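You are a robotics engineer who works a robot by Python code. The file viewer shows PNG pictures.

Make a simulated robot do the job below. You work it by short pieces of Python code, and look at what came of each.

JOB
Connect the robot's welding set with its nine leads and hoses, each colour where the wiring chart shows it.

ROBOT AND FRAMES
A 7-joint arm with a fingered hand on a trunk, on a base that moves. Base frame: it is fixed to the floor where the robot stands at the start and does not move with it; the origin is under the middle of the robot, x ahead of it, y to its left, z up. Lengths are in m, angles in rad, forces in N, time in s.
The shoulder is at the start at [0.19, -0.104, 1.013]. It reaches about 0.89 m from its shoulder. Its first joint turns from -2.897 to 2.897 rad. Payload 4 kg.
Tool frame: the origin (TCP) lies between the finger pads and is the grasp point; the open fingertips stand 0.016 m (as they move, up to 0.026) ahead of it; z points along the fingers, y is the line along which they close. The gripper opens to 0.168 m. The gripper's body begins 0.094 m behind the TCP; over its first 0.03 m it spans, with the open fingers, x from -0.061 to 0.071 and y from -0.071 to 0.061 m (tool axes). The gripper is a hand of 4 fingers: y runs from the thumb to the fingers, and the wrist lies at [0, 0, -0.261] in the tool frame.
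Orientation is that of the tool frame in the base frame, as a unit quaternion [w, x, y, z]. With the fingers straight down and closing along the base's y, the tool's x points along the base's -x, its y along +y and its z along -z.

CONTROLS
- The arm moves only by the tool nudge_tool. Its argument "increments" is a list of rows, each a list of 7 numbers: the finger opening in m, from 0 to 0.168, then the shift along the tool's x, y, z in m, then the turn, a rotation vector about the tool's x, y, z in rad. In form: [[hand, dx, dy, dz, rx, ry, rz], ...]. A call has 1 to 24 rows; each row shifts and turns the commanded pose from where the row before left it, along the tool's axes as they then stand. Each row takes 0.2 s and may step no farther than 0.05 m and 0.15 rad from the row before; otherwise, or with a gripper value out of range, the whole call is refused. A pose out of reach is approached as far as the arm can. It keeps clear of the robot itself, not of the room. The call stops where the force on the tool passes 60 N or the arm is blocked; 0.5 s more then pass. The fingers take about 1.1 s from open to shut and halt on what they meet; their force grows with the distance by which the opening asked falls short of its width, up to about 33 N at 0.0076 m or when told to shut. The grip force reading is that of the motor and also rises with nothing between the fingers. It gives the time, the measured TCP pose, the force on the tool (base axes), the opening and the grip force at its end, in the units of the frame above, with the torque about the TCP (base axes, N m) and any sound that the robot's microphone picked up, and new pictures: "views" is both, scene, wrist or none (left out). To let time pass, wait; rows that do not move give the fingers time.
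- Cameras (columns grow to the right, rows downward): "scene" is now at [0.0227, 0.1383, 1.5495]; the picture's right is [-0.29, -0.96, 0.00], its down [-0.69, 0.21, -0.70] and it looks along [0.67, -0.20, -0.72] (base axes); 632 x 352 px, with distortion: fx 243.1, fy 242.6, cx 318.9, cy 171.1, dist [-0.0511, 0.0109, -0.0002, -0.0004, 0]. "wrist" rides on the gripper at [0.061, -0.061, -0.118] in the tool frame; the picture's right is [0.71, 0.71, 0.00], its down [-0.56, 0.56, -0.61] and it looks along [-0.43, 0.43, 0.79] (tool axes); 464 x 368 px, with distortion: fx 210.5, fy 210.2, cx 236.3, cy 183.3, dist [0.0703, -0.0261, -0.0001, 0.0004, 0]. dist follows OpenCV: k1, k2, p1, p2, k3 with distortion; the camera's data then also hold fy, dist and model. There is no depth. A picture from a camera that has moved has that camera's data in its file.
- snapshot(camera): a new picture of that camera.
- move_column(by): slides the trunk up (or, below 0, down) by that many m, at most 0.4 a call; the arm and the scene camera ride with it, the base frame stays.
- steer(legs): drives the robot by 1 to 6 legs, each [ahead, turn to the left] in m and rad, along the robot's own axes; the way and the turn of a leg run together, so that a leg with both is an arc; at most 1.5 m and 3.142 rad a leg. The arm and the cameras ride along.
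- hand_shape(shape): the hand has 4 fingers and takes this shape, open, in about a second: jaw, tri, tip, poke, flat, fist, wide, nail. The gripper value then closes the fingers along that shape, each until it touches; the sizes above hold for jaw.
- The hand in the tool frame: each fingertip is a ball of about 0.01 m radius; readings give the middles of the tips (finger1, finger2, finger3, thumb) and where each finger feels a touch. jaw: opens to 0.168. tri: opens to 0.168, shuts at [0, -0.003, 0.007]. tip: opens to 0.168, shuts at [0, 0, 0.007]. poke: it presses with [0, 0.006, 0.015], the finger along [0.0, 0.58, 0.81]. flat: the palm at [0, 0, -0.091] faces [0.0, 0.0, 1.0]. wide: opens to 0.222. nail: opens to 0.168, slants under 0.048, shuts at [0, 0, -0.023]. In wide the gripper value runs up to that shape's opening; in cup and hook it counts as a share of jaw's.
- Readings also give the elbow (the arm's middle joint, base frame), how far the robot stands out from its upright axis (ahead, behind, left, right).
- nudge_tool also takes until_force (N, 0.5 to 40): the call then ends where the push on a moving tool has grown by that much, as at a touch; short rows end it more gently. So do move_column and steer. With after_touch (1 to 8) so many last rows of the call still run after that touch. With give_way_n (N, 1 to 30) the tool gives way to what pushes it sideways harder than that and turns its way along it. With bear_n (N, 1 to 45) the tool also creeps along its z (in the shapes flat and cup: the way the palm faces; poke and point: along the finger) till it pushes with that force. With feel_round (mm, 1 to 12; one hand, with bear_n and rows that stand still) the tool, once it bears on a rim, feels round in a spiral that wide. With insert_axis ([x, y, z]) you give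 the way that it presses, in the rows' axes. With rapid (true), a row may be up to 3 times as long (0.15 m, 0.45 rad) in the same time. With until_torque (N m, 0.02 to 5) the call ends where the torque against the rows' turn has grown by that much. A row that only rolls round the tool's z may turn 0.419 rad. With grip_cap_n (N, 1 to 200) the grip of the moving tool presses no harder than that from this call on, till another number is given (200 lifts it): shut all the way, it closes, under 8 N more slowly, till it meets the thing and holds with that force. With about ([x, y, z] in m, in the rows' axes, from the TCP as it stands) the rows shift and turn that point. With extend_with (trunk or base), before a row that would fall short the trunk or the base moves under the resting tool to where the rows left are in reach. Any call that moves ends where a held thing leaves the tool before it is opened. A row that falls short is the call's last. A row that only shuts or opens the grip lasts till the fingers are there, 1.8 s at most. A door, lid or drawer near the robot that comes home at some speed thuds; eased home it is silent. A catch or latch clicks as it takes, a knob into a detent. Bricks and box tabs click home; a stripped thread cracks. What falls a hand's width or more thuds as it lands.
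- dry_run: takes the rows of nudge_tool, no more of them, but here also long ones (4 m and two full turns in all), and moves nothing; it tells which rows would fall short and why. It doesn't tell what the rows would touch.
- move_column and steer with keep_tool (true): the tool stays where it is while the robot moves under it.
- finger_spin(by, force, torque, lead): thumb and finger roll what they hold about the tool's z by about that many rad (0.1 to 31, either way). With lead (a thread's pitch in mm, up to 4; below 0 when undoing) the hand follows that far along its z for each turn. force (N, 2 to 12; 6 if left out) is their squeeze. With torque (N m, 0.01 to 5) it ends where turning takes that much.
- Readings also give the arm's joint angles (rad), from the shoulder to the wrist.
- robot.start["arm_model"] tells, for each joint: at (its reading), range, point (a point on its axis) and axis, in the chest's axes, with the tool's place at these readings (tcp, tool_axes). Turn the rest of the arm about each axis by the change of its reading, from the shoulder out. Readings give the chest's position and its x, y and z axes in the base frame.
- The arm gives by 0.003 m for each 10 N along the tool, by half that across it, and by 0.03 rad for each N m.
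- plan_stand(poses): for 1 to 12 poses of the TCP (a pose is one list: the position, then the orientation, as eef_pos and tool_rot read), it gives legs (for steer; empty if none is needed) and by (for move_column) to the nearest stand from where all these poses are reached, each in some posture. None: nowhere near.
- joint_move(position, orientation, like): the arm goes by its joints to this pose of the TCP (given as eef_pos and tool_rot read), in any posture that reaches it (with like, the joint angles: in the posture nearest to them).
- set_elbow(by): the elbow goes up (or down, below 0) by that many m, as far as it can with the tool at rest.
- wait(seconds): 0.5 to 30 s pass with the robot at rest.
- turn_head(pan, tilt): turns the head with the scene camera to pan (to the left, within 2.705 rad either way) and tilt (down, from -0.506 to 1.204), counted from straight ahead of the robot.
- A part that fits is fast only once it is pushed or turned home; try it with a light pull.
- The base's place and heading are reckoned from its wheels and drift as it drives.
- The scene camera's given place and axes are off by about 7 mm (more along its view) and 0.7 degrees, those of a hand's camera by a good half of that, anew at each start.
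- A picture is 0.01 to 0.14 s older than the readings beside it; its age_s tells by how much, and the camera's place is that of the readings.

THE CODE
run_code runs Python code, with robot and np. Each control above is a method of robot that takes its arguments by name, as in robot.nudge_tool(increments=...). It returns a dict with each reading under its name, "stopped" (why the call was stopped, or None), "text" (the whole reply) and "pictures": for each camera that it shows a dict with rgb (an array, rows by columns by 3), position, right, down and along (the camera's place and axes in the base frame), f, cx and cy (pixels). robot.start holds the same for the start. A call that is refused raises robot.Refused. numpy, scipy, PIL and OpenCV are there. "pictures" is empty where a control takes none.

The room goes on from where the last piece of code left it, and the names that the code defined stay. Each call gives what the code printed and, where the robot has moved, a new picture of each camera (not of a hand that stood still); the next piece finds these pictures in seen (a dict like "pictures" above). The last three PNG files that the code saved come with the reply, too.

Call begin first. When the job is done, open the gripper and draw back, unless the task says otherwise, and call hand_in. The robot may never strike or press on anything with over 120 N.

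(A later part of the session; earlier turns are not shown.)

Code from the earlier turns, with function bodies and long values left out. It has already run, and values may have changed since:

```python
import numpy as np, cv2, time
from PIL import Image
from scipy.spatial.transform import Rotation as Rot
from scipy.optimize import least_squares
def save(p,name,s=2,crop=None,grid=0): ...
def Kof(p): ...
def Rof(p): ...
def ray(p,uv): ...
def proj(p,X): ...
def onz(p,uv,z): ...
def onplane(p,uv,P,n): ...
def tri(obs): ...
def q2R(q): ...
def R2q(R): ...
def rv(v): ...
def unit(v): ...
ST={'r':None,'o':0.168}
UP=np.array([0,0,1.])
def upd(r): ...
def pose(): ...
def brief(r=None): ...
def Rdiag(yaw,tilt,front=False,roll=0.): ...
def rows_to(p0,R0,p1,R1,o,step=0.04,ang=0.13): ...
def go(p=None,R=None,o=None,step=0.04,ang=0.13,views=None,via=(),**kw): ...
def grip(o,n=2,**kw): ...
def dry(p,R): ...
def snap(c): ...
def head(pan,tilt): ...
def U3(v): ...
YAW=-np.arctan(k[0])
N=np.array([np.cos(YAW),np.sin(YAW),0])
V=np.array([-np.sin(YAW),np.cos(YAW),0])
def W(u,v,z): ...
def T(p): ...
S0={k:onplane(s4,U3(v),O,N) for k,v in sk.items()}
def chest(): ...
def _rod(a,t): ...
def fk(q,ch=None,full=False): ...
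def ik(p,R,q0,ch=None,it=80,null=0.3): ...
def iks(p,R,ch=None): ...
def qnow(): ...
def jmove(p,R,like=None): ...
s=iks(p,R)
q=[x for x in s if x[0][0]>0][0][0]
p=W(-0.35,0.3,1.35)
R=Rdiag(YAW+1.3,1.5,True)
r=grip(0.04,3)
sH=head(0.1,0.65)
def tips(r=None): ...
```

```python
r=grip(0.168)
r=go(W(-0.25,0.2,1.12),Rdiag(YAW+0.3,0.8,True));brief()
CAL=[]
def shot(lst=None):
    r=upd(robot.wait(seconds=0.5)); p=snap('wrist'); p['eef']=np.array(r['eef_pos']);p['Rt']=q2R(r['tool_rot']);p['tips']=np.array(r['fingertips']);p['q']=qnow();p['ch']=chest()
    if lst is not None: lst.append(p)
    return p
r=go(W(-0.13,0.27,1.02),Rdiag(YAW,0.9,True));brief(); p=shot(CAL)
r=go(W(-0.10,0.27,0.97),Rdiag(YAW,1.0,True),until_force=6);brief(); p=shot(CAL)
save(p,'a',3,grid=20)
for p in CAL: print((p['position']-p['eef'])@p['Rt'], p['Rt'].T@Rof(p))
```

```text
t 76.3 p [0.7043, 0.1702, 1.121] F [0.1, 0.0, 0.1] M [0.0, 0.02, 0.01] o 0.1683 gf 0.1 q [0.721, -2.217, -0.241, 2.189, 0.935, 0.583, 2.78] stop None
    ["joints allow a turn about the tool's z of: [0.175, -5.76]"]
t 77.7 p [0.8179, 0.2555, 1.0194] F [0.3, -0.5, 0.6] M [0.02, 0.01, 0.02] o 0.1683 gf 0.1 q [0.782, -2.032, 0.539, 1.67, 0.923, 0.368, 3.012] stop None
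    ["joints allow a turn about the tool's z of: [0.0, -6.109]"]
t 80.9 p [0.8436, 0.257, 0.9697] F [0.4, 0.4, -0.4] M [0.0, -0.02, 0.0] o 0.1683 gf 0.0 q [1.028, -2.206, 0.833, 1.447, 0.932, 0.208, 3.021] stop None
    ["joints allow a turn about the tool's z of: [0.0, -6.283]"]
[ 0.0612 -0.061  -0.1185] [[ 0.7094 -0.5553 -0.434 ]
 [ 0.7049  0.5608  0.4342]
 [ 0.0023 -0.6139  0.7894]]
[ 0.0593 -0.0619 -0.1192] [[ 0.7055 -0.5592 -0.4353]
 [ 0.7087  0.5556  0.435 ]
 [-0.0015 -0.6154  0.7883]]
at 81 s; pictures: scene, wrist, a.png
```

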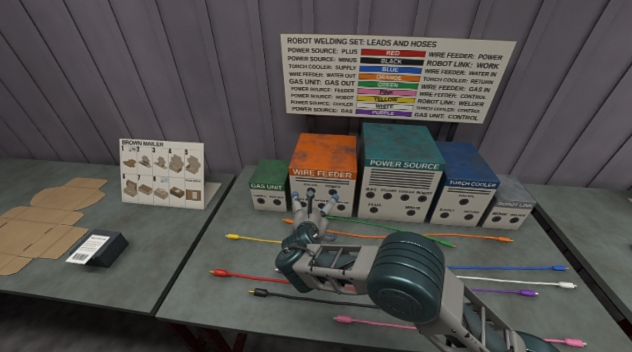

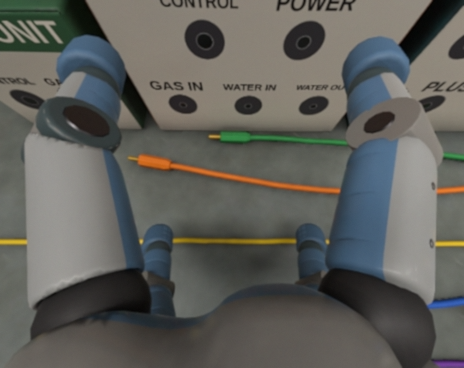

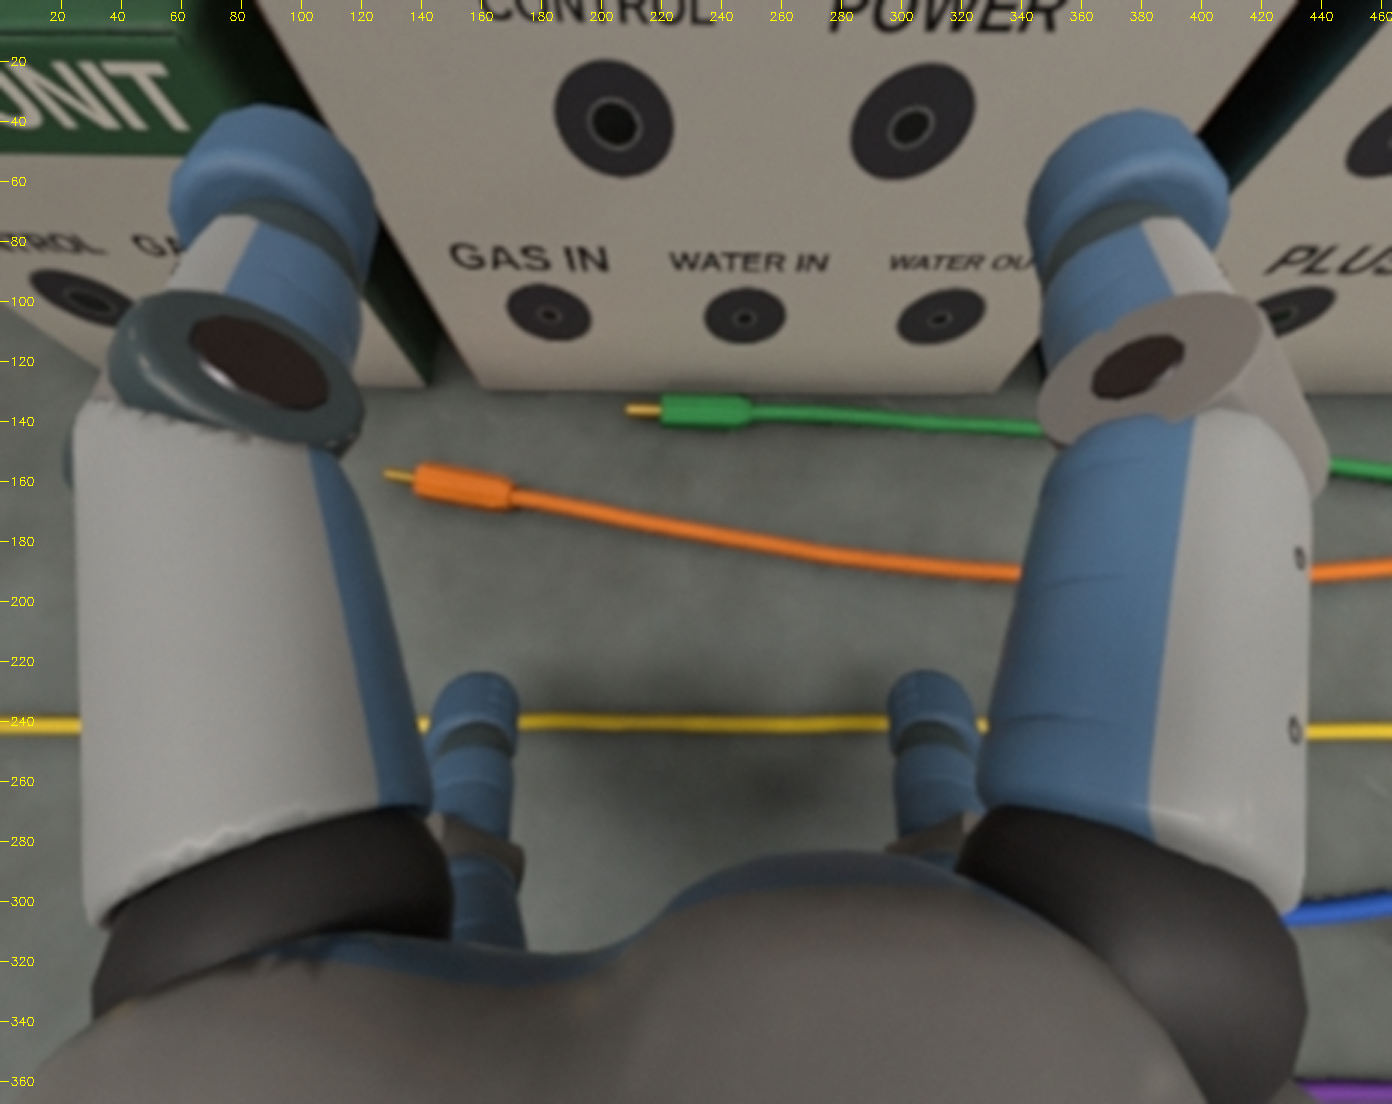

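```python
def best(p,R,pref=None):
    s=iks(p,R)
    if not s: return None
    return s[0][0]
plan=[(-0.12,0.47,0.99,0.25,0.9),(-0.12,0.42,0.97,0.5,1.0),(-0.12,0.30,1.0,0.5,1.0),(-0.11,0.10,1.0,0.5,1.0),(-0.11,0.05,0.98,0.1,1.0),(-0.11,-0.06,0.98,0.0,1.0),(-0.11,-0.22,0.98,0.0,1.0),(-0.13,-0.30,0.98,-0.4,1.0),(-0.11,-0.41,0.98,-0.2,0.95)]
for i,(u,v,z,yaw,tilt) in enumerate(plan):
    p=W(u,v,z);R=Rdiag(YAW+yaw,tilt,True)
    if i==0:
        r=go(W(-0.2,0.3,1.08),Rdiag(YAW+0.3,0.9,True))
        q=best(W(-0.2,0.4,1.08),R); r=jmove(W(-0.2,0.4,1.08),R,q); print(q)
    r=go(p,R);print(i,r['joint angles'],r['ft_force']); shot(CAL)
save(np.vstack([np.hstack([c['rgb'] for c in CAL[2+3*j:5+3*j]]) for j in range(3)]),'a',1)
```

```text
[-1.6575  1.032  -0.0411  2.144   0.3051  0.1683  2.5521]
0 [-1.517, 0.812, 0.426, 1.888, 0.365, -0.017, 2.667] [0.2, -0.6, 0.2]
1 [-1.382, 1.03, 0.342, 2.213, -0.122, -0.401, 2.239] [0.6, -0.6, -0.7]
2 [-1.201, 1.323, 0.131, 2.417, -0.525, -0.278, 1.836] [-0.6, -0.3, -0.3]
3 [-0.895, 1.775, 0.267, 2.304, -0.986, 0.155, 1.375] [0.7, -0.2, 0.1]
4 [-1.026, 1.834, 0.237, 2.41, -0.735, -0.208, 1.58] [0.4, 0.7, 1.0]
5 [-0.904, 1.955, 0.358, 2.244, -0.813, -0.089, 1.52] [-0.9, -0.9, 0.5]
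6 [-0.552, 1.869, 0.602, 1.843, -0.974, 0.176, 1.506] [0.3, 0.4, -1.0]
7 [-0.55, 1.836, 0.534, 1.902, -0.709, -0.061, 1.728] [0.7, 0.0, 0.5]
8 [-0.143, 1.525, 0.805, 1.391, -0.888, 0.291, 1.763] [0.7, 0.1, -0.9]
at 103 s; pictures: scene, wrist, a.png
```

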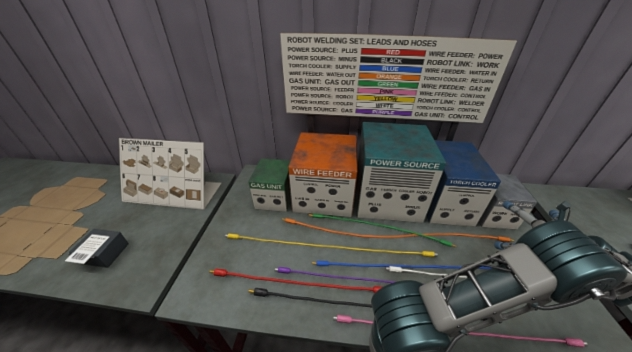

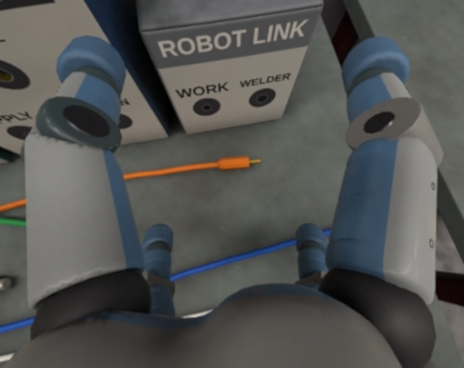

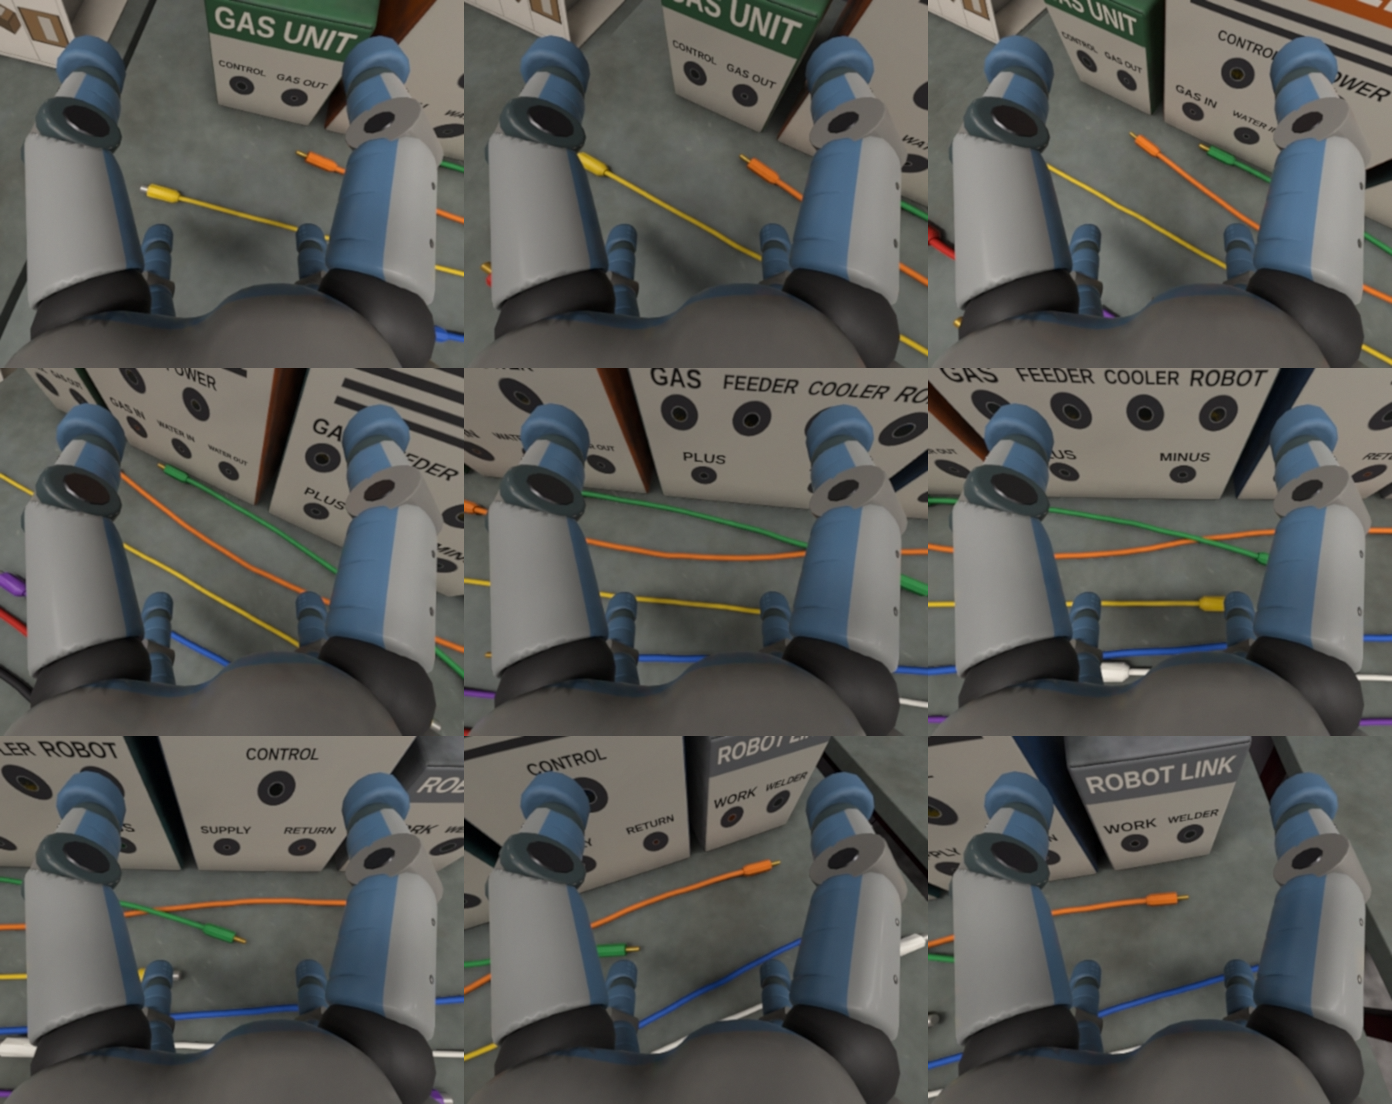

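```python
r=go(W(-0.2,-0.25,1.08),Rdiag(YAW,0.7,True))
p=W(-0.2,-0.2,1.08);R=Rdiag(YAW,0.6,False)
r=jmove(p,R,[1.1,-0.9,0.1,1.9,-0.2,0.5,-1.0]);brief()
plan=[(-0.09,-0.39,0.97,-0.1,0.6,0),(-0.09,-0.24,0.98,0,0.7,0),(-0.11,-0.2,0.98,-0.3,0.6,1.2),(-0.09,-0.04,0.98,0,0.7,0),(-0.09,0.05,0.98,0.0,0.7,0),(-0.11,0.12,1.0,0.2,0.6,1.4),(-0.09,0.26,0.98,0.2,0.7,0),(-0.11,0.28,0.98,0.3,0.7,1.4),(-0.10,0.43,0.97,0.5,0.6,0)]
for i,(u,v,z,yaw,tilt,rz) in enumerate(plan):
    p=W(u,v,z);R=Rdiag(YAW+yaw,tilt,False)@rv([0,0,rz])
    r=go(p,R);print(i,r['joint angles'],r['ft_force']); shot(CAL)
save(np.vstack([np.hstack([c['rgb'] for c in CAL[11+3*j:14+3*j]]) for j in range(3)]),'a',1)
lib4=r'''
def rect(p,c,e1,e2,half=0.03,res=0.0005):
    g=np.arange(-half,half+res/2,res); A,Bv=np.meshgrid(g,g)
    X=c+A[...,None]*e1+Bv[...,None]*e2
    uv=proj(p,X.reshape(-1,3)).reshape(len(g),len(g),2).astype(np.float32)
    return cv2.remap(p['rgb'],uv[...,0],uv[...,1],cv2.INTER_CUBIC,borderValue=(255,0,255)),g
def findsock(p,c,half=0.032):
    if (c-p['position'])@p['along']<0.05: return None
    d=(c-p['position']);d/=np.linalg.norm(d)
    if d@p['along']<0.6: return None
    im,g=rect(p,c,-V,-UP,half); gr=im.astype(float).mean(2)
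    hi=np.percentile(gr,75);lo=np.percentile(gr,10)
    if hi-lo<30: return None
    m=(gr<(hi+lo)/2).astype(np.uint8)
    cs,_=cv2.findContours(m,cv2.RETR_EXTERNAL,cv2.CHAIN_APPROX_NONE)
    for k in cs:
        a=cv2.contourArea(k)*0.0005**2
        if 5e-4<a<1.2e-3:
            (x,y),(w,h),an=cv2.fitEllipse(k)
            if max(w,h)/min(w,h)>1.2 or abs(np.pi*w*h/4*0.0005**2/a-1)>0.02: continue
            if cv2.contourArea(cv2.convexHull(k))*0.0005**2/a>1.03: continue
            X=c-V*(g[0]+x*0.0005)-UP*(g[0]+y*0.0005)
            return proj(p,X),(w+h)/2*0.0005
    return None
'''
open('lib4.py','w').write(lib4);exec(lib4)
OBS=[]
for i,p in enumerate(CAL):
    for k,c in S0.items():
        f=findsock(p,c)
        if f: OBS.append((i,k,f[0],f[1]))
print(len(OBS))
for k in S0:
    ob=[(CAL[i],uv) for i,kk,uv,d in OBS if kk==k]
    if len(ob)>1:
        X,res=tri(ob);print(k,len(ob),T(X),np.abs(res).max())
    else: print(k,len(ob))
```

```text
t 109.8 p [0.7955, -0.22, 1.0803] F [0.0, -0.1, 0.4] M [0.02, 0.03, -0.01] o 0.1683 gf 0.1 q [1.408, -1.068, -0.218, 2.129, -0.229, 0.642, -0.922] stop None
0 [1.351, -0.67, 0.539, 1.569, -0.353, 0.483, -1.101] [1.1, 0.4, 1.0]
1 [1.388, -1.016, 0.304, 1.963, -0.23, 0.204, -1.012] [0.0, 0.2, -0.1]
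2 [1.114, -1.002, 0.098, 2.178, 0.12, 0.269, 0.548] [0.1, 0.2, -1.2]
3 [0.981, -1.246, 0.066, 2.279, 0.175, 0.113, -0.588] [-1.1, 0.8, -0.3]
4 [0.819, -1.395, 0.105, 2.239, 0.368, 0.173, -0.379] [0.0, 0.1, 0.3]
5 [0.702, -1.365, 0.035, 2.169, 0.284, 0.375, 0.915] [-0.3, -0.6, -0.2]
6 [0.407, -1.363, 0.267, 2.023, 0.483, 0.272, -0.293] [0.1, -0.3, 0.2]
7 [0.45, -1.452, 0.267, 2.016, 0.449, 0.262, 1.08] [0.4, 0.6, 0.7]
8 [0.182, -1.22, 0.552, 1.552, 0.344, 0.492, -0.485] [-0.2, -0.6, -0.4]
76
GU_CONTROL 1
GU_GASOUT 3 [0.0075 0.4281 0.9117] 2.8
WF_CONTROL 5 [0.0087 0.2939 0.9829] 2.8
WF_POWER 6 [0.0083 0.215  0.9823] 3.4
WF_GASIN 4 [0.0078 0.3278 0.9103] 2.7
WF_WATERIN 5 [0.0072 0.2545 0.9094] 3.0
WF_WATEROUT 6 [0.0082 0.1799 0.9077] 3.5
PS_GAS 5 [0.0094 0.0773 0.98  ] 3.4
PS_FEEDER 5 [0.0067 0.0149 0.9821] 2.2
PS_COOLER 5 [ 0.005  -0.0466  0.9827] 2.2
PS_ROBOT 3 [ 0.0052 -0.1076  0.9817] 4.4
PS_PLUS 6 [0.0059 0.0547 0.9082] 2.7
PS_MINUS 3 [ 0.0057 -0.0853  0.9077] 2.1
TC_CONTROL 3 [-0.0002 -0.2551  0.9834] 2.6
TC_SUPPLY 3 [ 0.0027 -0.2097  0.9071] 2.3
TC_RETURN 6 [ 0.0024 -0.2991  0.9074] 3.0
RL_WORK 3 [ 0.0034 -0.401   0.9059] 2.3
RL_WELDER 4 [ 0.0029 -0.4665  0.9045] 2.3
at 135 s; pictures: scene, wrist, a.png
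```

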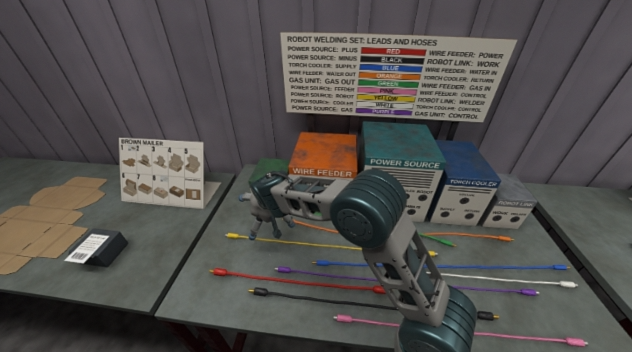

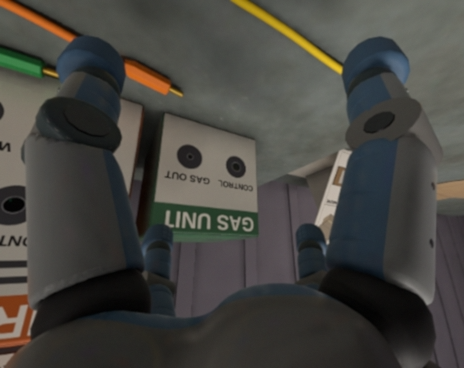

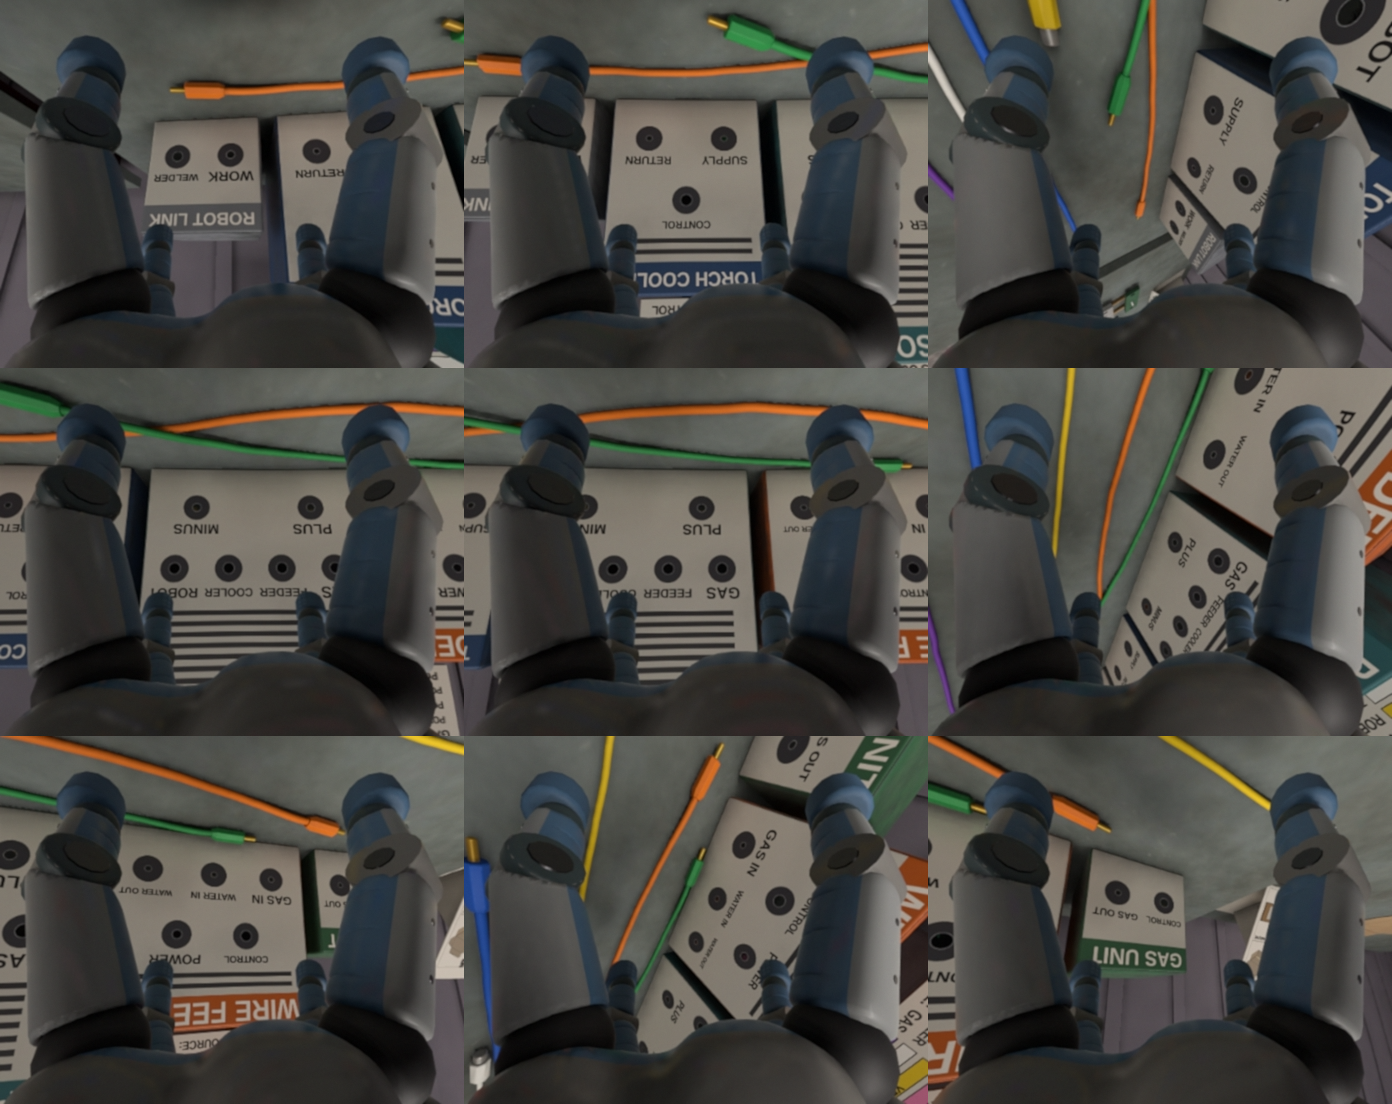

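```python
keys=list(S0)
Sx={k:S0[k]+N*0.005-V*0.016+UP*0.007 for k in keys}
OBS=[]
for i,p in enumerate(CAL):
    for k,c in Sx.items():
        f=findsock(p,c,0.027)
        if f: OBS.append((i,k,f[0],f[1]))
print(len(OBS),np.mean([o[3] for o in OBS]))
tc=np.array([(p['position']-p['eef'])@p['Rt'] for p in CAL]);print(tc.mean(0),tc.std(0))
rc=Rot.from_matrix([p['Rt'].T@Rof(p) for p in CAL]);RC=rc.mean().as_matrix();print((rc*rc.mean().inv()).as_rotvec().std(0));TC=tc.mean(0)
def campose(p,src):
    if src=='cam': 
        U,_,Vt=np.linalg.svd(Rof(p)); return np.array(p['position']),U@Vt
    if src=='eef': return p['eef']+p['Rt']@TC,p['Rt']@RC
    if src=='fk':
        a,b=fk(p['q'],p['ch']); return a+b@TC,b@RC
def cor(p,x,src='cam'):
    t,R=campose(p,src); q=dict(p); q['position']=t+R@x[:3]; R=R@rv(x[3:6]); q['right'],q['down'],q['along']=R.T; return q
for src in ('eef','fk','cam'):
    def res(x):
        cs=[cor(p,x,src) for p in CAL]; S=x[6:].reshape(-1,3)
        return np.concatenate([proj(cs[i],S[keys.index(k)])-uv for i,k,uv,d in OBS])
    x0=np.r_[np.zeros(6),np.concatenate([Sx[k] for k in keys])]
    so=least_squares(res,x0,loss='soft_l1',x_scale=0.01)
    print(src,so.x[:6],np.sqrt((so.fun**2).mean()))
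XC=so.x[:6]
for k,s in zip(keys,so.x[6:].reshape(-1,3)): print(k,T(s),sum(o[1]==k for o in OBS))
```

```text
87 0.03035752101328182
[ 0.0612 -0.0609 -0.1185] [0.0009 0.0007 0.0009]
[0.0019 0.0015 0.0013]
eef [-0.0006 -0.0014 -0.001  -0.0014  0.0113  0.0028] 0.4451180956168051
fk [-0.0005 -0.0028 -0.0011 -0.004   0.012   0.004 ] 0.5716249661278108
cam [ 0.0003 -0.004  -0.0001 -0.0077  0.008   0.0049] 0.47427341014608226
GU_CONTROL [0.0173 0.4961 0.9053] 5
GU_GASOUT [0.017  0.4303 0.9047] 4
WF_CONTROL [0.0146 0.2938 0.9804] 6
WF_POWER [0.0128 0.214  0.9803] 5
WF_GASIN [0.0143 0.3287 0.906 ] 6
WF_WATERIN [0.0131 0.254  0.9057] 6
WF_WATEROUT [0.0121 0.1792 0.9057] 6
PS_GAS [0.012  0.0766 0.9796] 5
PS_FEEDER [0.0119 0.0146 0.9801] 5
PS_COOLER [ 0.0108 -0.0474  0.9804] 5
PS_ROBOT [ 0.0102 -0.1099  0.9797] 3
PS_PLUS [0.0104 0.0537 0.9054] 6
PS_MINUS [ 0.0106 -0.0866  0.9047] 3
TC_CONTROL [ 0.005  -0.2563  0.9815] 3
TC_SUPPLY [ 0.0065 -0.2116  0.9064] 4
TC_RETURN [ 0.0049 -0.3013  0.9065] 7
RL_WORK [ 0.0038 -0.4027  0.9057] 4
RL_WELDER [ 0.0036 -0.4688  0.9043] 4
at 135 s; pictures: none, as the robot has not moved
```

```python
_cp=campose
def campose(p,src):
    if src!='avg': return _cp(p,src)
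    a,A=_cp(p,'cam');b,Bm=_cp(p,'eef')
    return (a+b)/2,Rot.from_matrix([A,Bm]).mean().as_matrix()
src='avg'
def res(x):
    cs=[cor(p,x,src) for p in CAL]; S=x[6:].reshape(-1,3)
    return np.concatenate([proj(cs[i],S[keys.index(k)])-uv for i,k,uv,d in OBS])
so=least_squares(res,x0,loss='soft_l1',x_scale=0.01);print(so.x[:6],np.sqrt((so.fun**2).mean()))
XC=so.x[:6];SK=dict(zip(keys,so.x[6:].reshape(-1,3)))
P=np.array(list(SK.values()));k=np.polyfit(P[:,1],P[:,0],1)
YAW=-np.arctan(k[0]); N=np.array([np.cos(YAW),np.sin(YAW),0]); V=np.array([-np.sin(YAW),np.cos(YAW),0]); O=np.array([k[1],0,0]);print(YAW,O)
for k in keys: print(k,T(SK[k]))
def C(p): return cor(p,XC,'avg')
CAMT=TC+RC@XC[:3];CAMR=RC@rv(XC[3:])
def Ct(p):
    q=dict(p);q['position']=CAMT;q['right'],q['down'],q['along']=CAMR.T;return q
# free spot: front left of the table
r=go(W(-0.2,0.3,1.1),Rdiag(YAW+0.3,0.5,False),o=0.04)
s5=head(0.1,0.75);save(s5,'a',3)
print(T(onz(s5,(215,330),0.855)))
```

```text
[-0.0001 -0.0028 -0.0005 -0.0045  0.0097  0.0039] 0.27638449942589177
0.09105789312655015 [0.9824 0.     0.    ]
GU_CONTROL [0.0003 0.4976 0.9052]
GU_GASOUT [0.0009 0.4316 0.9048]
WF_CONTROL [-0.0001  0.2944  0.9808]
WF_POWER [-0.0005  0.2147  0.9808]
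WF_GASIN [-0.0005  0.3293  0.9061]
WF_WATERIN [-0.0005  0.2545  0.9061]
WF_WATEROUT [-0.0005  0.1799  0.9061]
PS_GAS [0.0003 0.0778 0.9805]
PS_FEEDER [0.0004 0.0159 0.9808]
PS_COOLER [ 0.0009 -0.0462  0.9807]
PS_ROBOT [-0.0001 -0.1076  0.9812]
PS_PLUS [-0.0004  0.055   0.906 ]
PS_MINUS [ 0.0001 -0.0846  0.9064]
TC_CONTROL [-0.0008 -0.255   0.9817]
TC_SUPPLY [ 0.     -0.2104  0.9065]
TC_RETURN [-0.0002 -0.2998  0.9067]
RL_WORK [ 0.0001 -0.4015  0.9062]
RL_WELDER [ 0.0005 -0.4674  0.9054]
[-0.5439  0.4734  0.855 ]
at 138 s; pictures: scene, wrist, a.png
```

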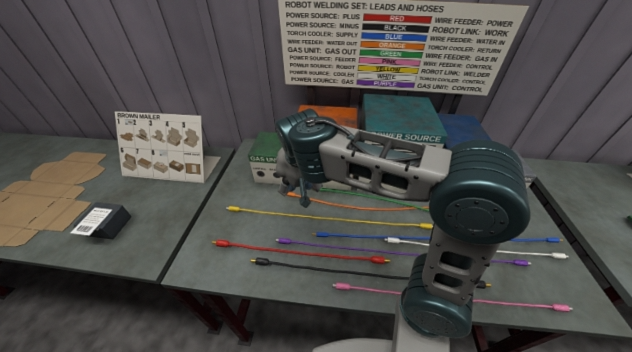

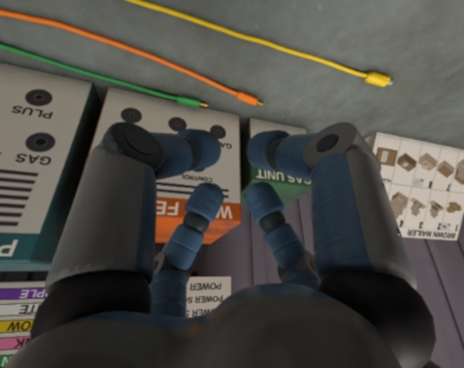

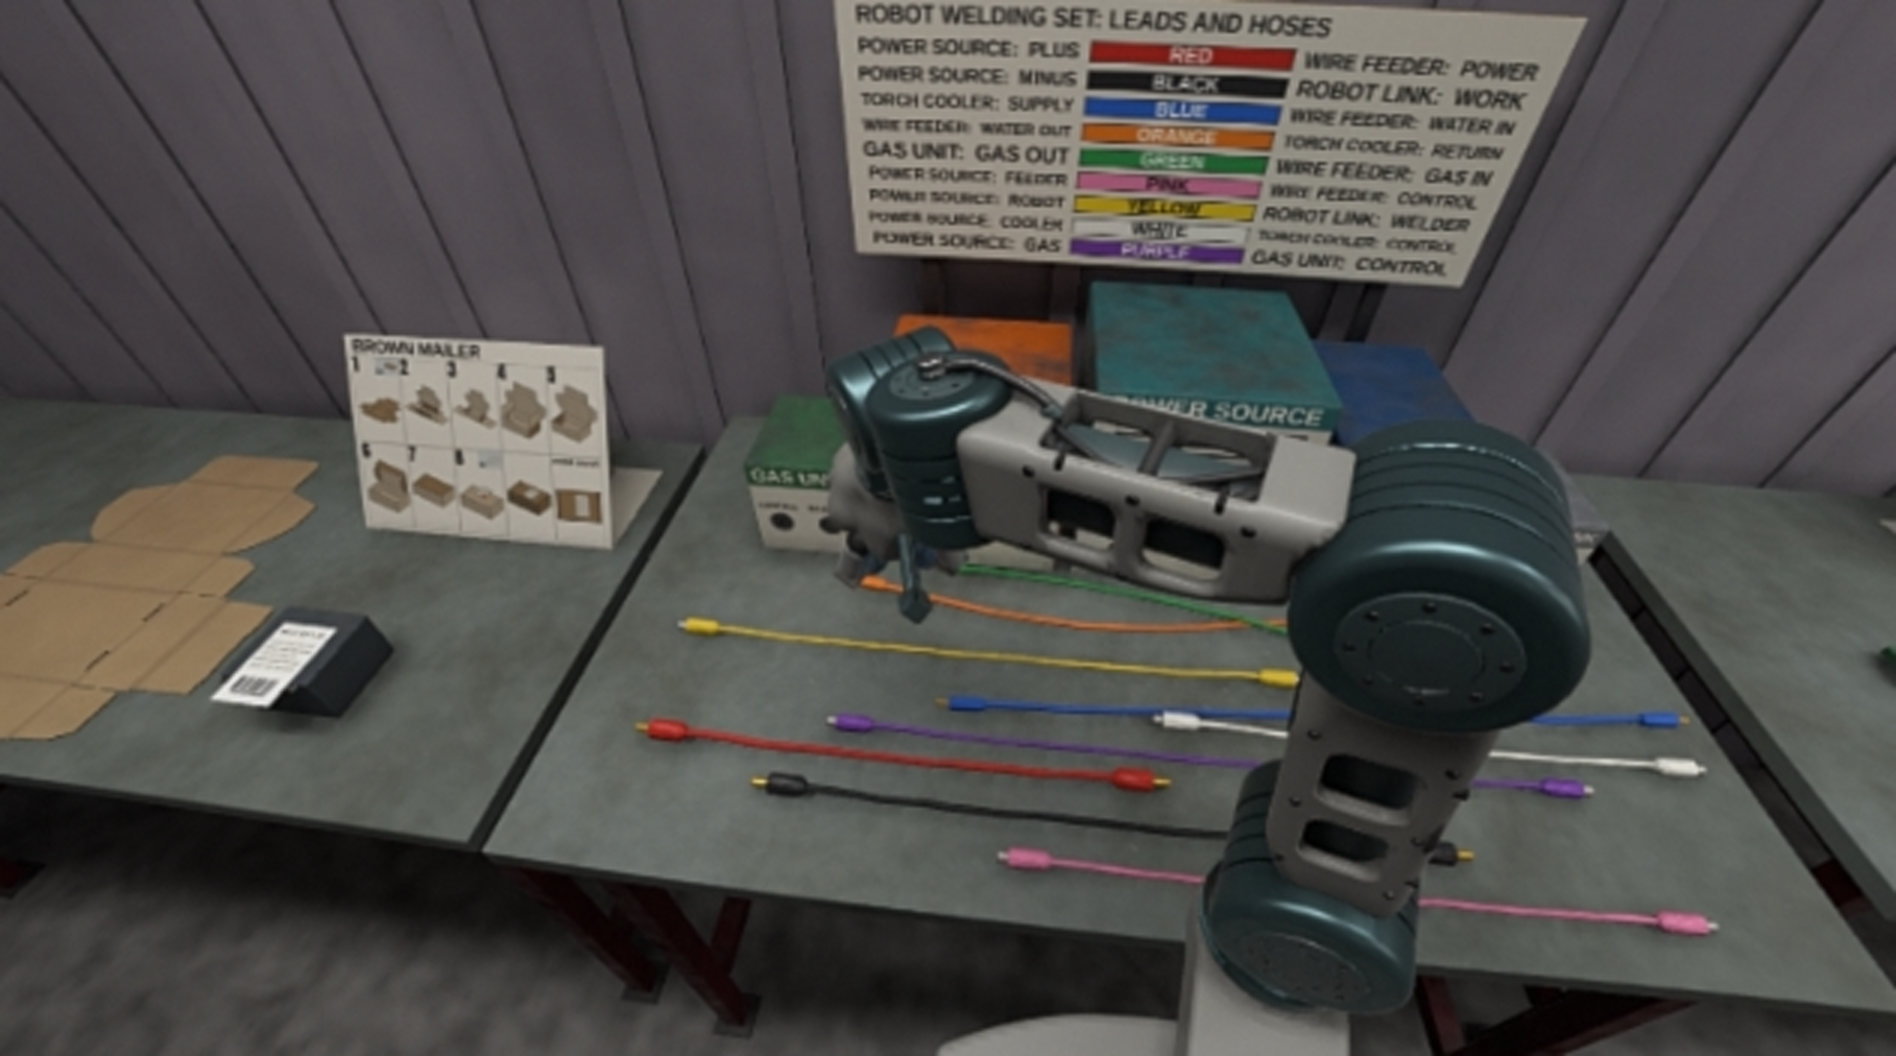

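```python
QPARK=np.array([1.3,-0.1,-0.2,1.5,0,1.3,1.8])
PP,RP=fk(QPARK);print(T(PP))
r=go(W(-0.3,0.0,1.15),Rdiag(YAW,0.3,False))
r=jmove(PP,RP,QPARK);brief()
SC=[head(-0.12,0.75),head(0.2,0.6),head(-0.3,0.9)]
def sfind(p,c):
    im,g=rect(p,c,-V,-UP,0.028,0.001); gr=im.astype(float).mean(2)
    m=(gr<(np.percentile(gr,80)+gr.min())/2).astype(np.uint8)
    n,l,st,ce=cv2.connectedComponentsWithStats(m)
    j=1+np.argmax(st[1:,4])
    if not 500<st[j,4]<1000 or st[j,2]>38 or st[j,3]>40: return None
    return proj(p,c-V*(g[0]+ce[j,0]*0.001)-UP*(g[0]+ce[j,1]*0.001))
XS=np.zeros(6)
off=np.array([0,0.016,-0.007])
for it in range(2):
    ob=[]
    for p in SC:
        pc=cor(p,XS)
        for k,c in SK.items():
            f=sfind(pc,c+(off if it==0 else 0))
            if f is not None: ob.append((p,c,f))
    so=least_squares(lambda x:np.r_[np.concatenate([proj(cor(p,x),c)-uv for p,c,uv in ob]),x[:3]*40],XS,loss='soft_l1');XS=so.x
    print(len(ob),XS,np.sqrt((so.fun**2).mean()))
ZT=0.856
def topmap(p,name='map',z=None,res=0.001,u=(-0.47,0.03),v=(-0.66,0.72)):
    us=np.arange(u[1],u[0],-res);vs=np.arange(v[1],v[0],-res);A,Bv=np.meshgrid(vs,us)
    X=O+Bv[...,None]*N+A[...,None]*V+UP*(z or ZT+0.007)
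    uv=proj(p,X.reshape(-1,3)).reshape(len(us),len(vs),2).astype(np.float32)
    im=cv2.remap(p['rgb'],uv[...,0],uv[...,1],cv2.INTER_CUBIC)
    st=0.1 if res>0.0007 else 0.02
    for x in np.arange(np.ceil(v[0]/st)*st,v[1],st):
        X=int(round((v[1]-x)/res));cv2.line(im,(X,0),(X,8),(0,255,255),1);cv2.putText(im,'%.2f'%x,(X-16,20),0,0.4,(0,255,255),1)
        for y in np.arange(np.ceil(u[0]/st)*st,u[1],st): cv2.circle(im,(X,int(round((u[1]-y)/res))),1,(0,255,255),-1)
    for y in np.arange(np.ceil(u[0]/st)*st,u[1],st):
        Y=int(round((u[1]-y)/res));cv2.putText(im,'%.2f'%y,(2,Y+4),0,0.4,(0,255,255),1)
    if name: Image.fromarray(im).save(name+'.png')
    return im
def CS(p): return cor(p,XS)
topmap(CS(SC[0]));
```

```text
[-0.4395 -0.4903  1.2458]
t 143.2 p [0.5888, -0.529, 1.2465] F [-0.1, 0.0, 0.0] M [0.0, -0.03, 0.02] o 0.0402 gf 0.1 q [1.318, -0.12, -0.197, 1.494, -0.01, 1.306, 1.815] stop None
54 [ 0.0047 -0.0041 -0.007   0.0086  0.0112  0.0075] 0.10109571197505092
54 [ 0.0045 -0.004  -0.007   0.0087  0.0114  0.0075] 0.09780834050991875
at 147 s; pictures: scene, wrist, map.png
```

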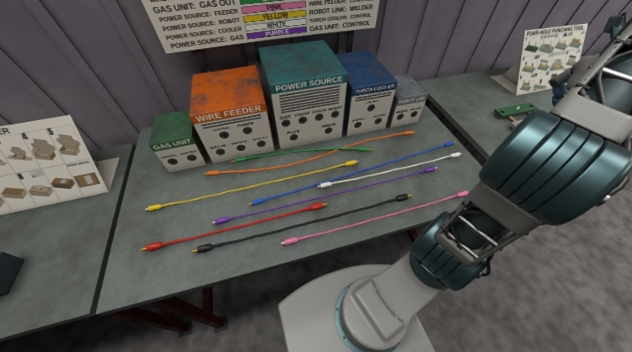

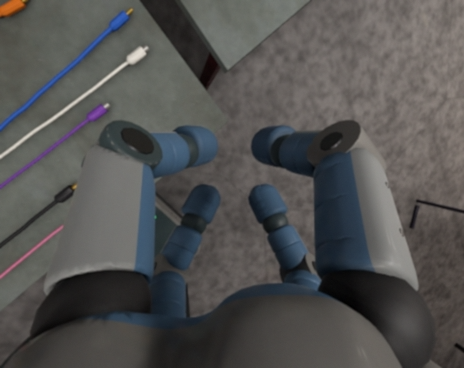

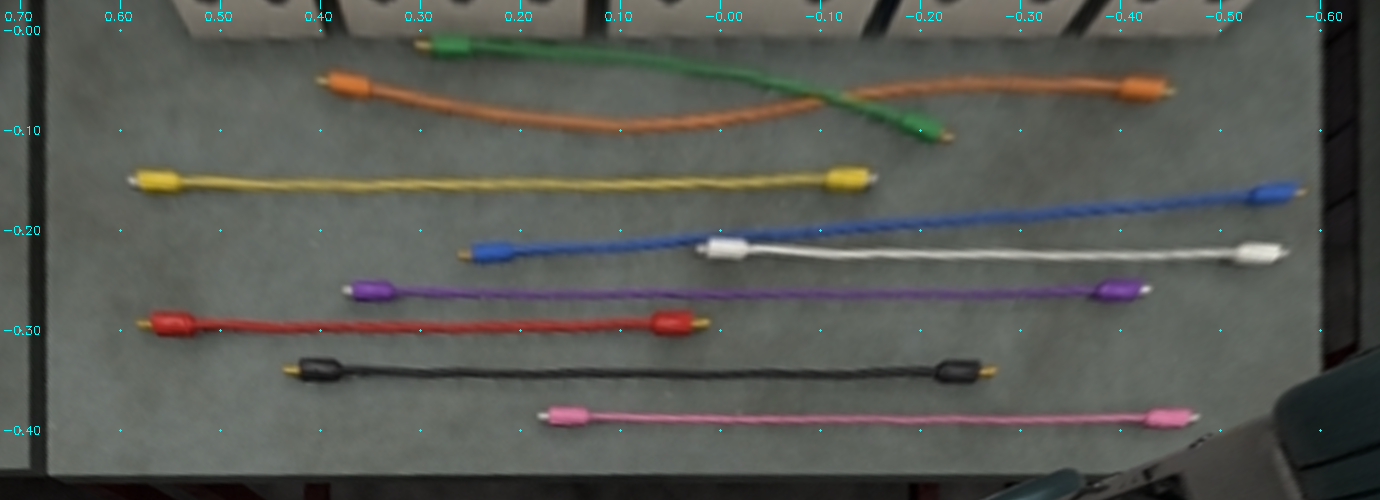

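```python
def down(d,f=2.0,step=0.004,v=None):
    p,R=pose(); v=-UP if v is None else v
    n=int(np.ceil(d/step)); assert n<=24
    s=R.T@v*d/n
    return upd(robot.nudge_tool(increments=[[ST['o'],*map(float,s),0,0,0]]*n,until_force=f))
p=W(-0.22,0.47,1.05);R=Rdiag(YAW+np.pi/2,0.0,True)
print(iks(p,R)[:3],iks(W(-0.22,0.47,0.88),Rdiag(YAW+np.pi/2,0.87,True))[:3])
r=jmove(W(-0.25,0,1.2),Rdiag(YAW+np.pi/2,0.0,True),[0.6,-0.8,-0.2,1.5,0,1.3,1.0]);brief()
r=go(p,R);brief()
for th in (0.0,0.6,0.87):
    R=Rdiag(YAW+np.pi/2,th,True)
    r=go(W(-0.22,0.47,0.92),R); r=go(W(-0.22,0.47,0.90),R)
    r=down(0.04,3,0.002); brief(); print(th,tips()[:,2],r['fingertips'])
    r=go(W(-0.22,0.47,0.92),R)
```

```text
[(array([-0.9967,  0.2767,  0.5225,  1.1423,  0.0008,  1.4767,  1.532 ]), np.float64(0.5304584394824241)), (array([-1.1292,  0.3362,  0.6749,  0.8959,  0.8071,  1.5706,  0.7987]), np.float64(0.43650186180405903)), (array([-0.3538, -0.683 ,  0.6749,  0.896 ,  0.6002,  1.5706,  1.2494]), np.float64(0.4364947182017722))] [(array([ 0.1509, -0.8214,  0.7183,  1.903 , -0.6296, -0.1059,  1.6239]), np.float64(0.6626585163789807)), (array([-0.9299,  0.7878,  0.6976,  2.0203, -0.8658,  0.1479,  1.2165]), np.float64(0.5453741189655053)), (array([-0.1045, -0.4587,  0.6634,  2.043 , -0.6931, -0.1145,  1.4957]), np.float64(0.5225973051692239))]
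t 148.9 p [0.7334, -0.0222, 1.2004] F [-0.2, 0.1, -0.1] M [0.02, -0.03, 0.02] o 0.04 gf 0.0 q [0.693, -0.97, -0.145, 1.473, -0.021, 1.81, 1.112] stop None
  off by [-0.0017  0.0008  0.0038] 0.008
t 152.0 p [0.7188, 0.4488, 1.0538] F [-0.2, -0.1, 0.1] M [0.02, 0.0, -0.01] o 0.04 gf 0.0 q [-0.248, -0.773, 0.696, 0.855, 0.284, 1.593, 1.552] stop None
    ["joints allow a turn about the tool's z of: [2.269, -4.712]"]
t 158.0 p [0.7205, 0.4491, 0.8678] F [-0.7, -0.5, 1.3] M [0.02, -0.01, 0.02] o 0.0403 gf 0.0 q [0.213, -1.337, 1.449, 0.115, 0.503, 1.58, 1.435] stop stopped in row 18: the force on the tool changed by as much as was asked; the commanded pose now lies on the row's line, as far along as the tool got
    ['touch: [-, -, -, [0.0009, -0.0304, 0.0177]]', "joints allow a turn about the tool's z of: [2.443, -6.109]", "stopped in row 18: the force on the tool changed by as much as was asked; the commanded pose now lies on the row's line, as far along as the tool got"]
0.0 [0.8628 0.8614 0.8619 0.8607] [[0.0286, 0.0003, 0.0049], [-0.0005, 0.0284, 0.0063], [-0.0289, 0.0, 0.006], [-0.0002, -0.0295, 0.0073]]
t 165.3 p [0.7216, 0.4454, 0.8787] F [0.0, -0.4, 1.1] M [-0.03, 0.0, -0.01] o 0.0393 gf 0.1 q [0.595, -1.456, 0.902, 1.293, -0.4, 0.429, 1.939] stop stopped in row 13: the force on the tool changed by as much as was asked; the commanded pose now lies on the row's line, as far along as the tool got
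    ['touch: [-, [-0.0057, 0.0302, 0.0182], -, -]', "joints allow a turn about the tool's z of: [1.047, -5.061]", "stopped in row 13: the force on the tool changed by as much as was asked; the commanded pose now lies on the row's line, as far along as the tool got"]
0.6 [0.886  0.8612 0.8622 0.8843] [[0.0286, 0.0003, 0.0049], [-0.0002, 0.029, 0.0071], [-0.0289, 0.0, 0.006], [-0.0002, -0.0295, 0.0073]]
t 170.9 p [0.7203, 0.4494, 0.8794] F [-0.2, -1.7, 2.7] M [-0.02, 0.0, 0.04] o 0.0397 gf 0.1 q [0.726, -1.497, 0.956, 1.375, -0.569, 0.091, 1.848] stop stopped in row 12: the force on the tool changed by as much as was asked; the commanded pose now lies on the row's line, as far along as the tool got
    ['touch: [-, [-0.0053, 0.0294, 0.0182], [-0.0304, 0.0056, 0.017], -]', "joints allow a turn about the tool's z of: [1.222, -5.061]", "stopped in row 12: the force on the tool changed by as much as was asked; the commanded pose now lies on the row's line, as far along as the tool got"]
0.87 [0.8915 0.8602 0.8599 0.8905] [[0.0286, 0.0003, 0.0049], [0.0002, 0.0289, 0.0057], [-0.0289, 0.0, 0.006], [-0.0002, -0.0295, 0.0073]]
at 172 s; pictures: scene, wrist
```

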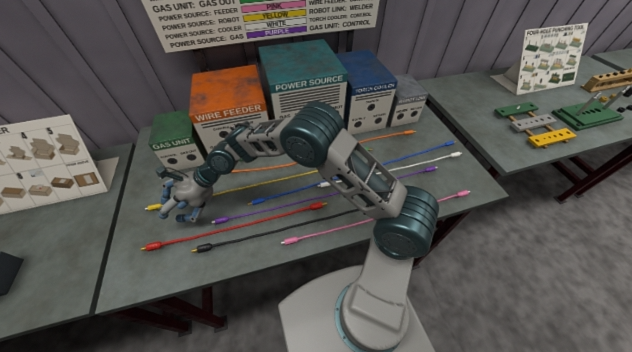

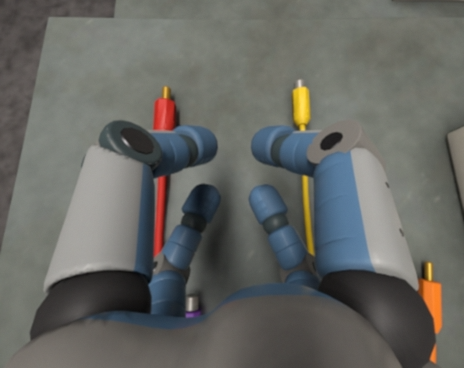

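```python
ZT=0.850
def fdir(yaw): return np.array([np.cos(YAW+yaw),np.sin(YAW+yaw),0.])
def RG(yaw,th,roll=0.): return Rdiag(YAW+yaw,th,True,roll)
TH=0.75
def zoom(p,c,z,name='a',half=0.06,res=0.00015):
    t=T(c); return topmap(C(p),name,z,res,(t[0]-half*0.7,t[0]+half*0.7),(t[1]-half,t[1]+half))
r=go(W(-0.22,0.47,0.97),RG(np.pi/2,TH))
r=go(W(-0.222,0.21,0.95),RG(np.pi/2+0.05,TH),o=0.07);brief()
r=go(W(-0.222,0.21,0.915));brief()
p1=shot()
zoom(p1,W(-0.222,0.228,0),ZT+0.007,half=0.07);
r=go(W(-0.222,0.25,0.915));p2=shot()
zoom(p2,W(-0.222,0.228,0),ZT+0.007,'b',half=0.07);
```

```text
t 174.7 p [0.7398, 0.1885, 0.9511] F [-0.8, 0.5, -1.2] M [0.0, 0.01, 0.0] o 0.069 gf 0.1 q [1.127, -1.379, 0.504, 1.803, -0.834, 0.452, 1.539] stop None
    ["joints allow a turn about the tool's z of: [1.571, -5.411]"]
  off by [ 0.0037  0.0008 -0.0015] 0.003
t 175.4 p [0.7459, 0.1897, 0.9135] F [-1.2, -0.2, -0.2] M [0.0, 0.0, -0.02] o 0.069 gf 0.0 q [1.089, -1.34, 0.588, 1.843, -0.798, 0.37, 1.442] stop None
    ["joints allow a turn about the tool's z of: [1.745, -4.712]"]
at 177 s; pictures: scene, wrist, a.png, b.png
```

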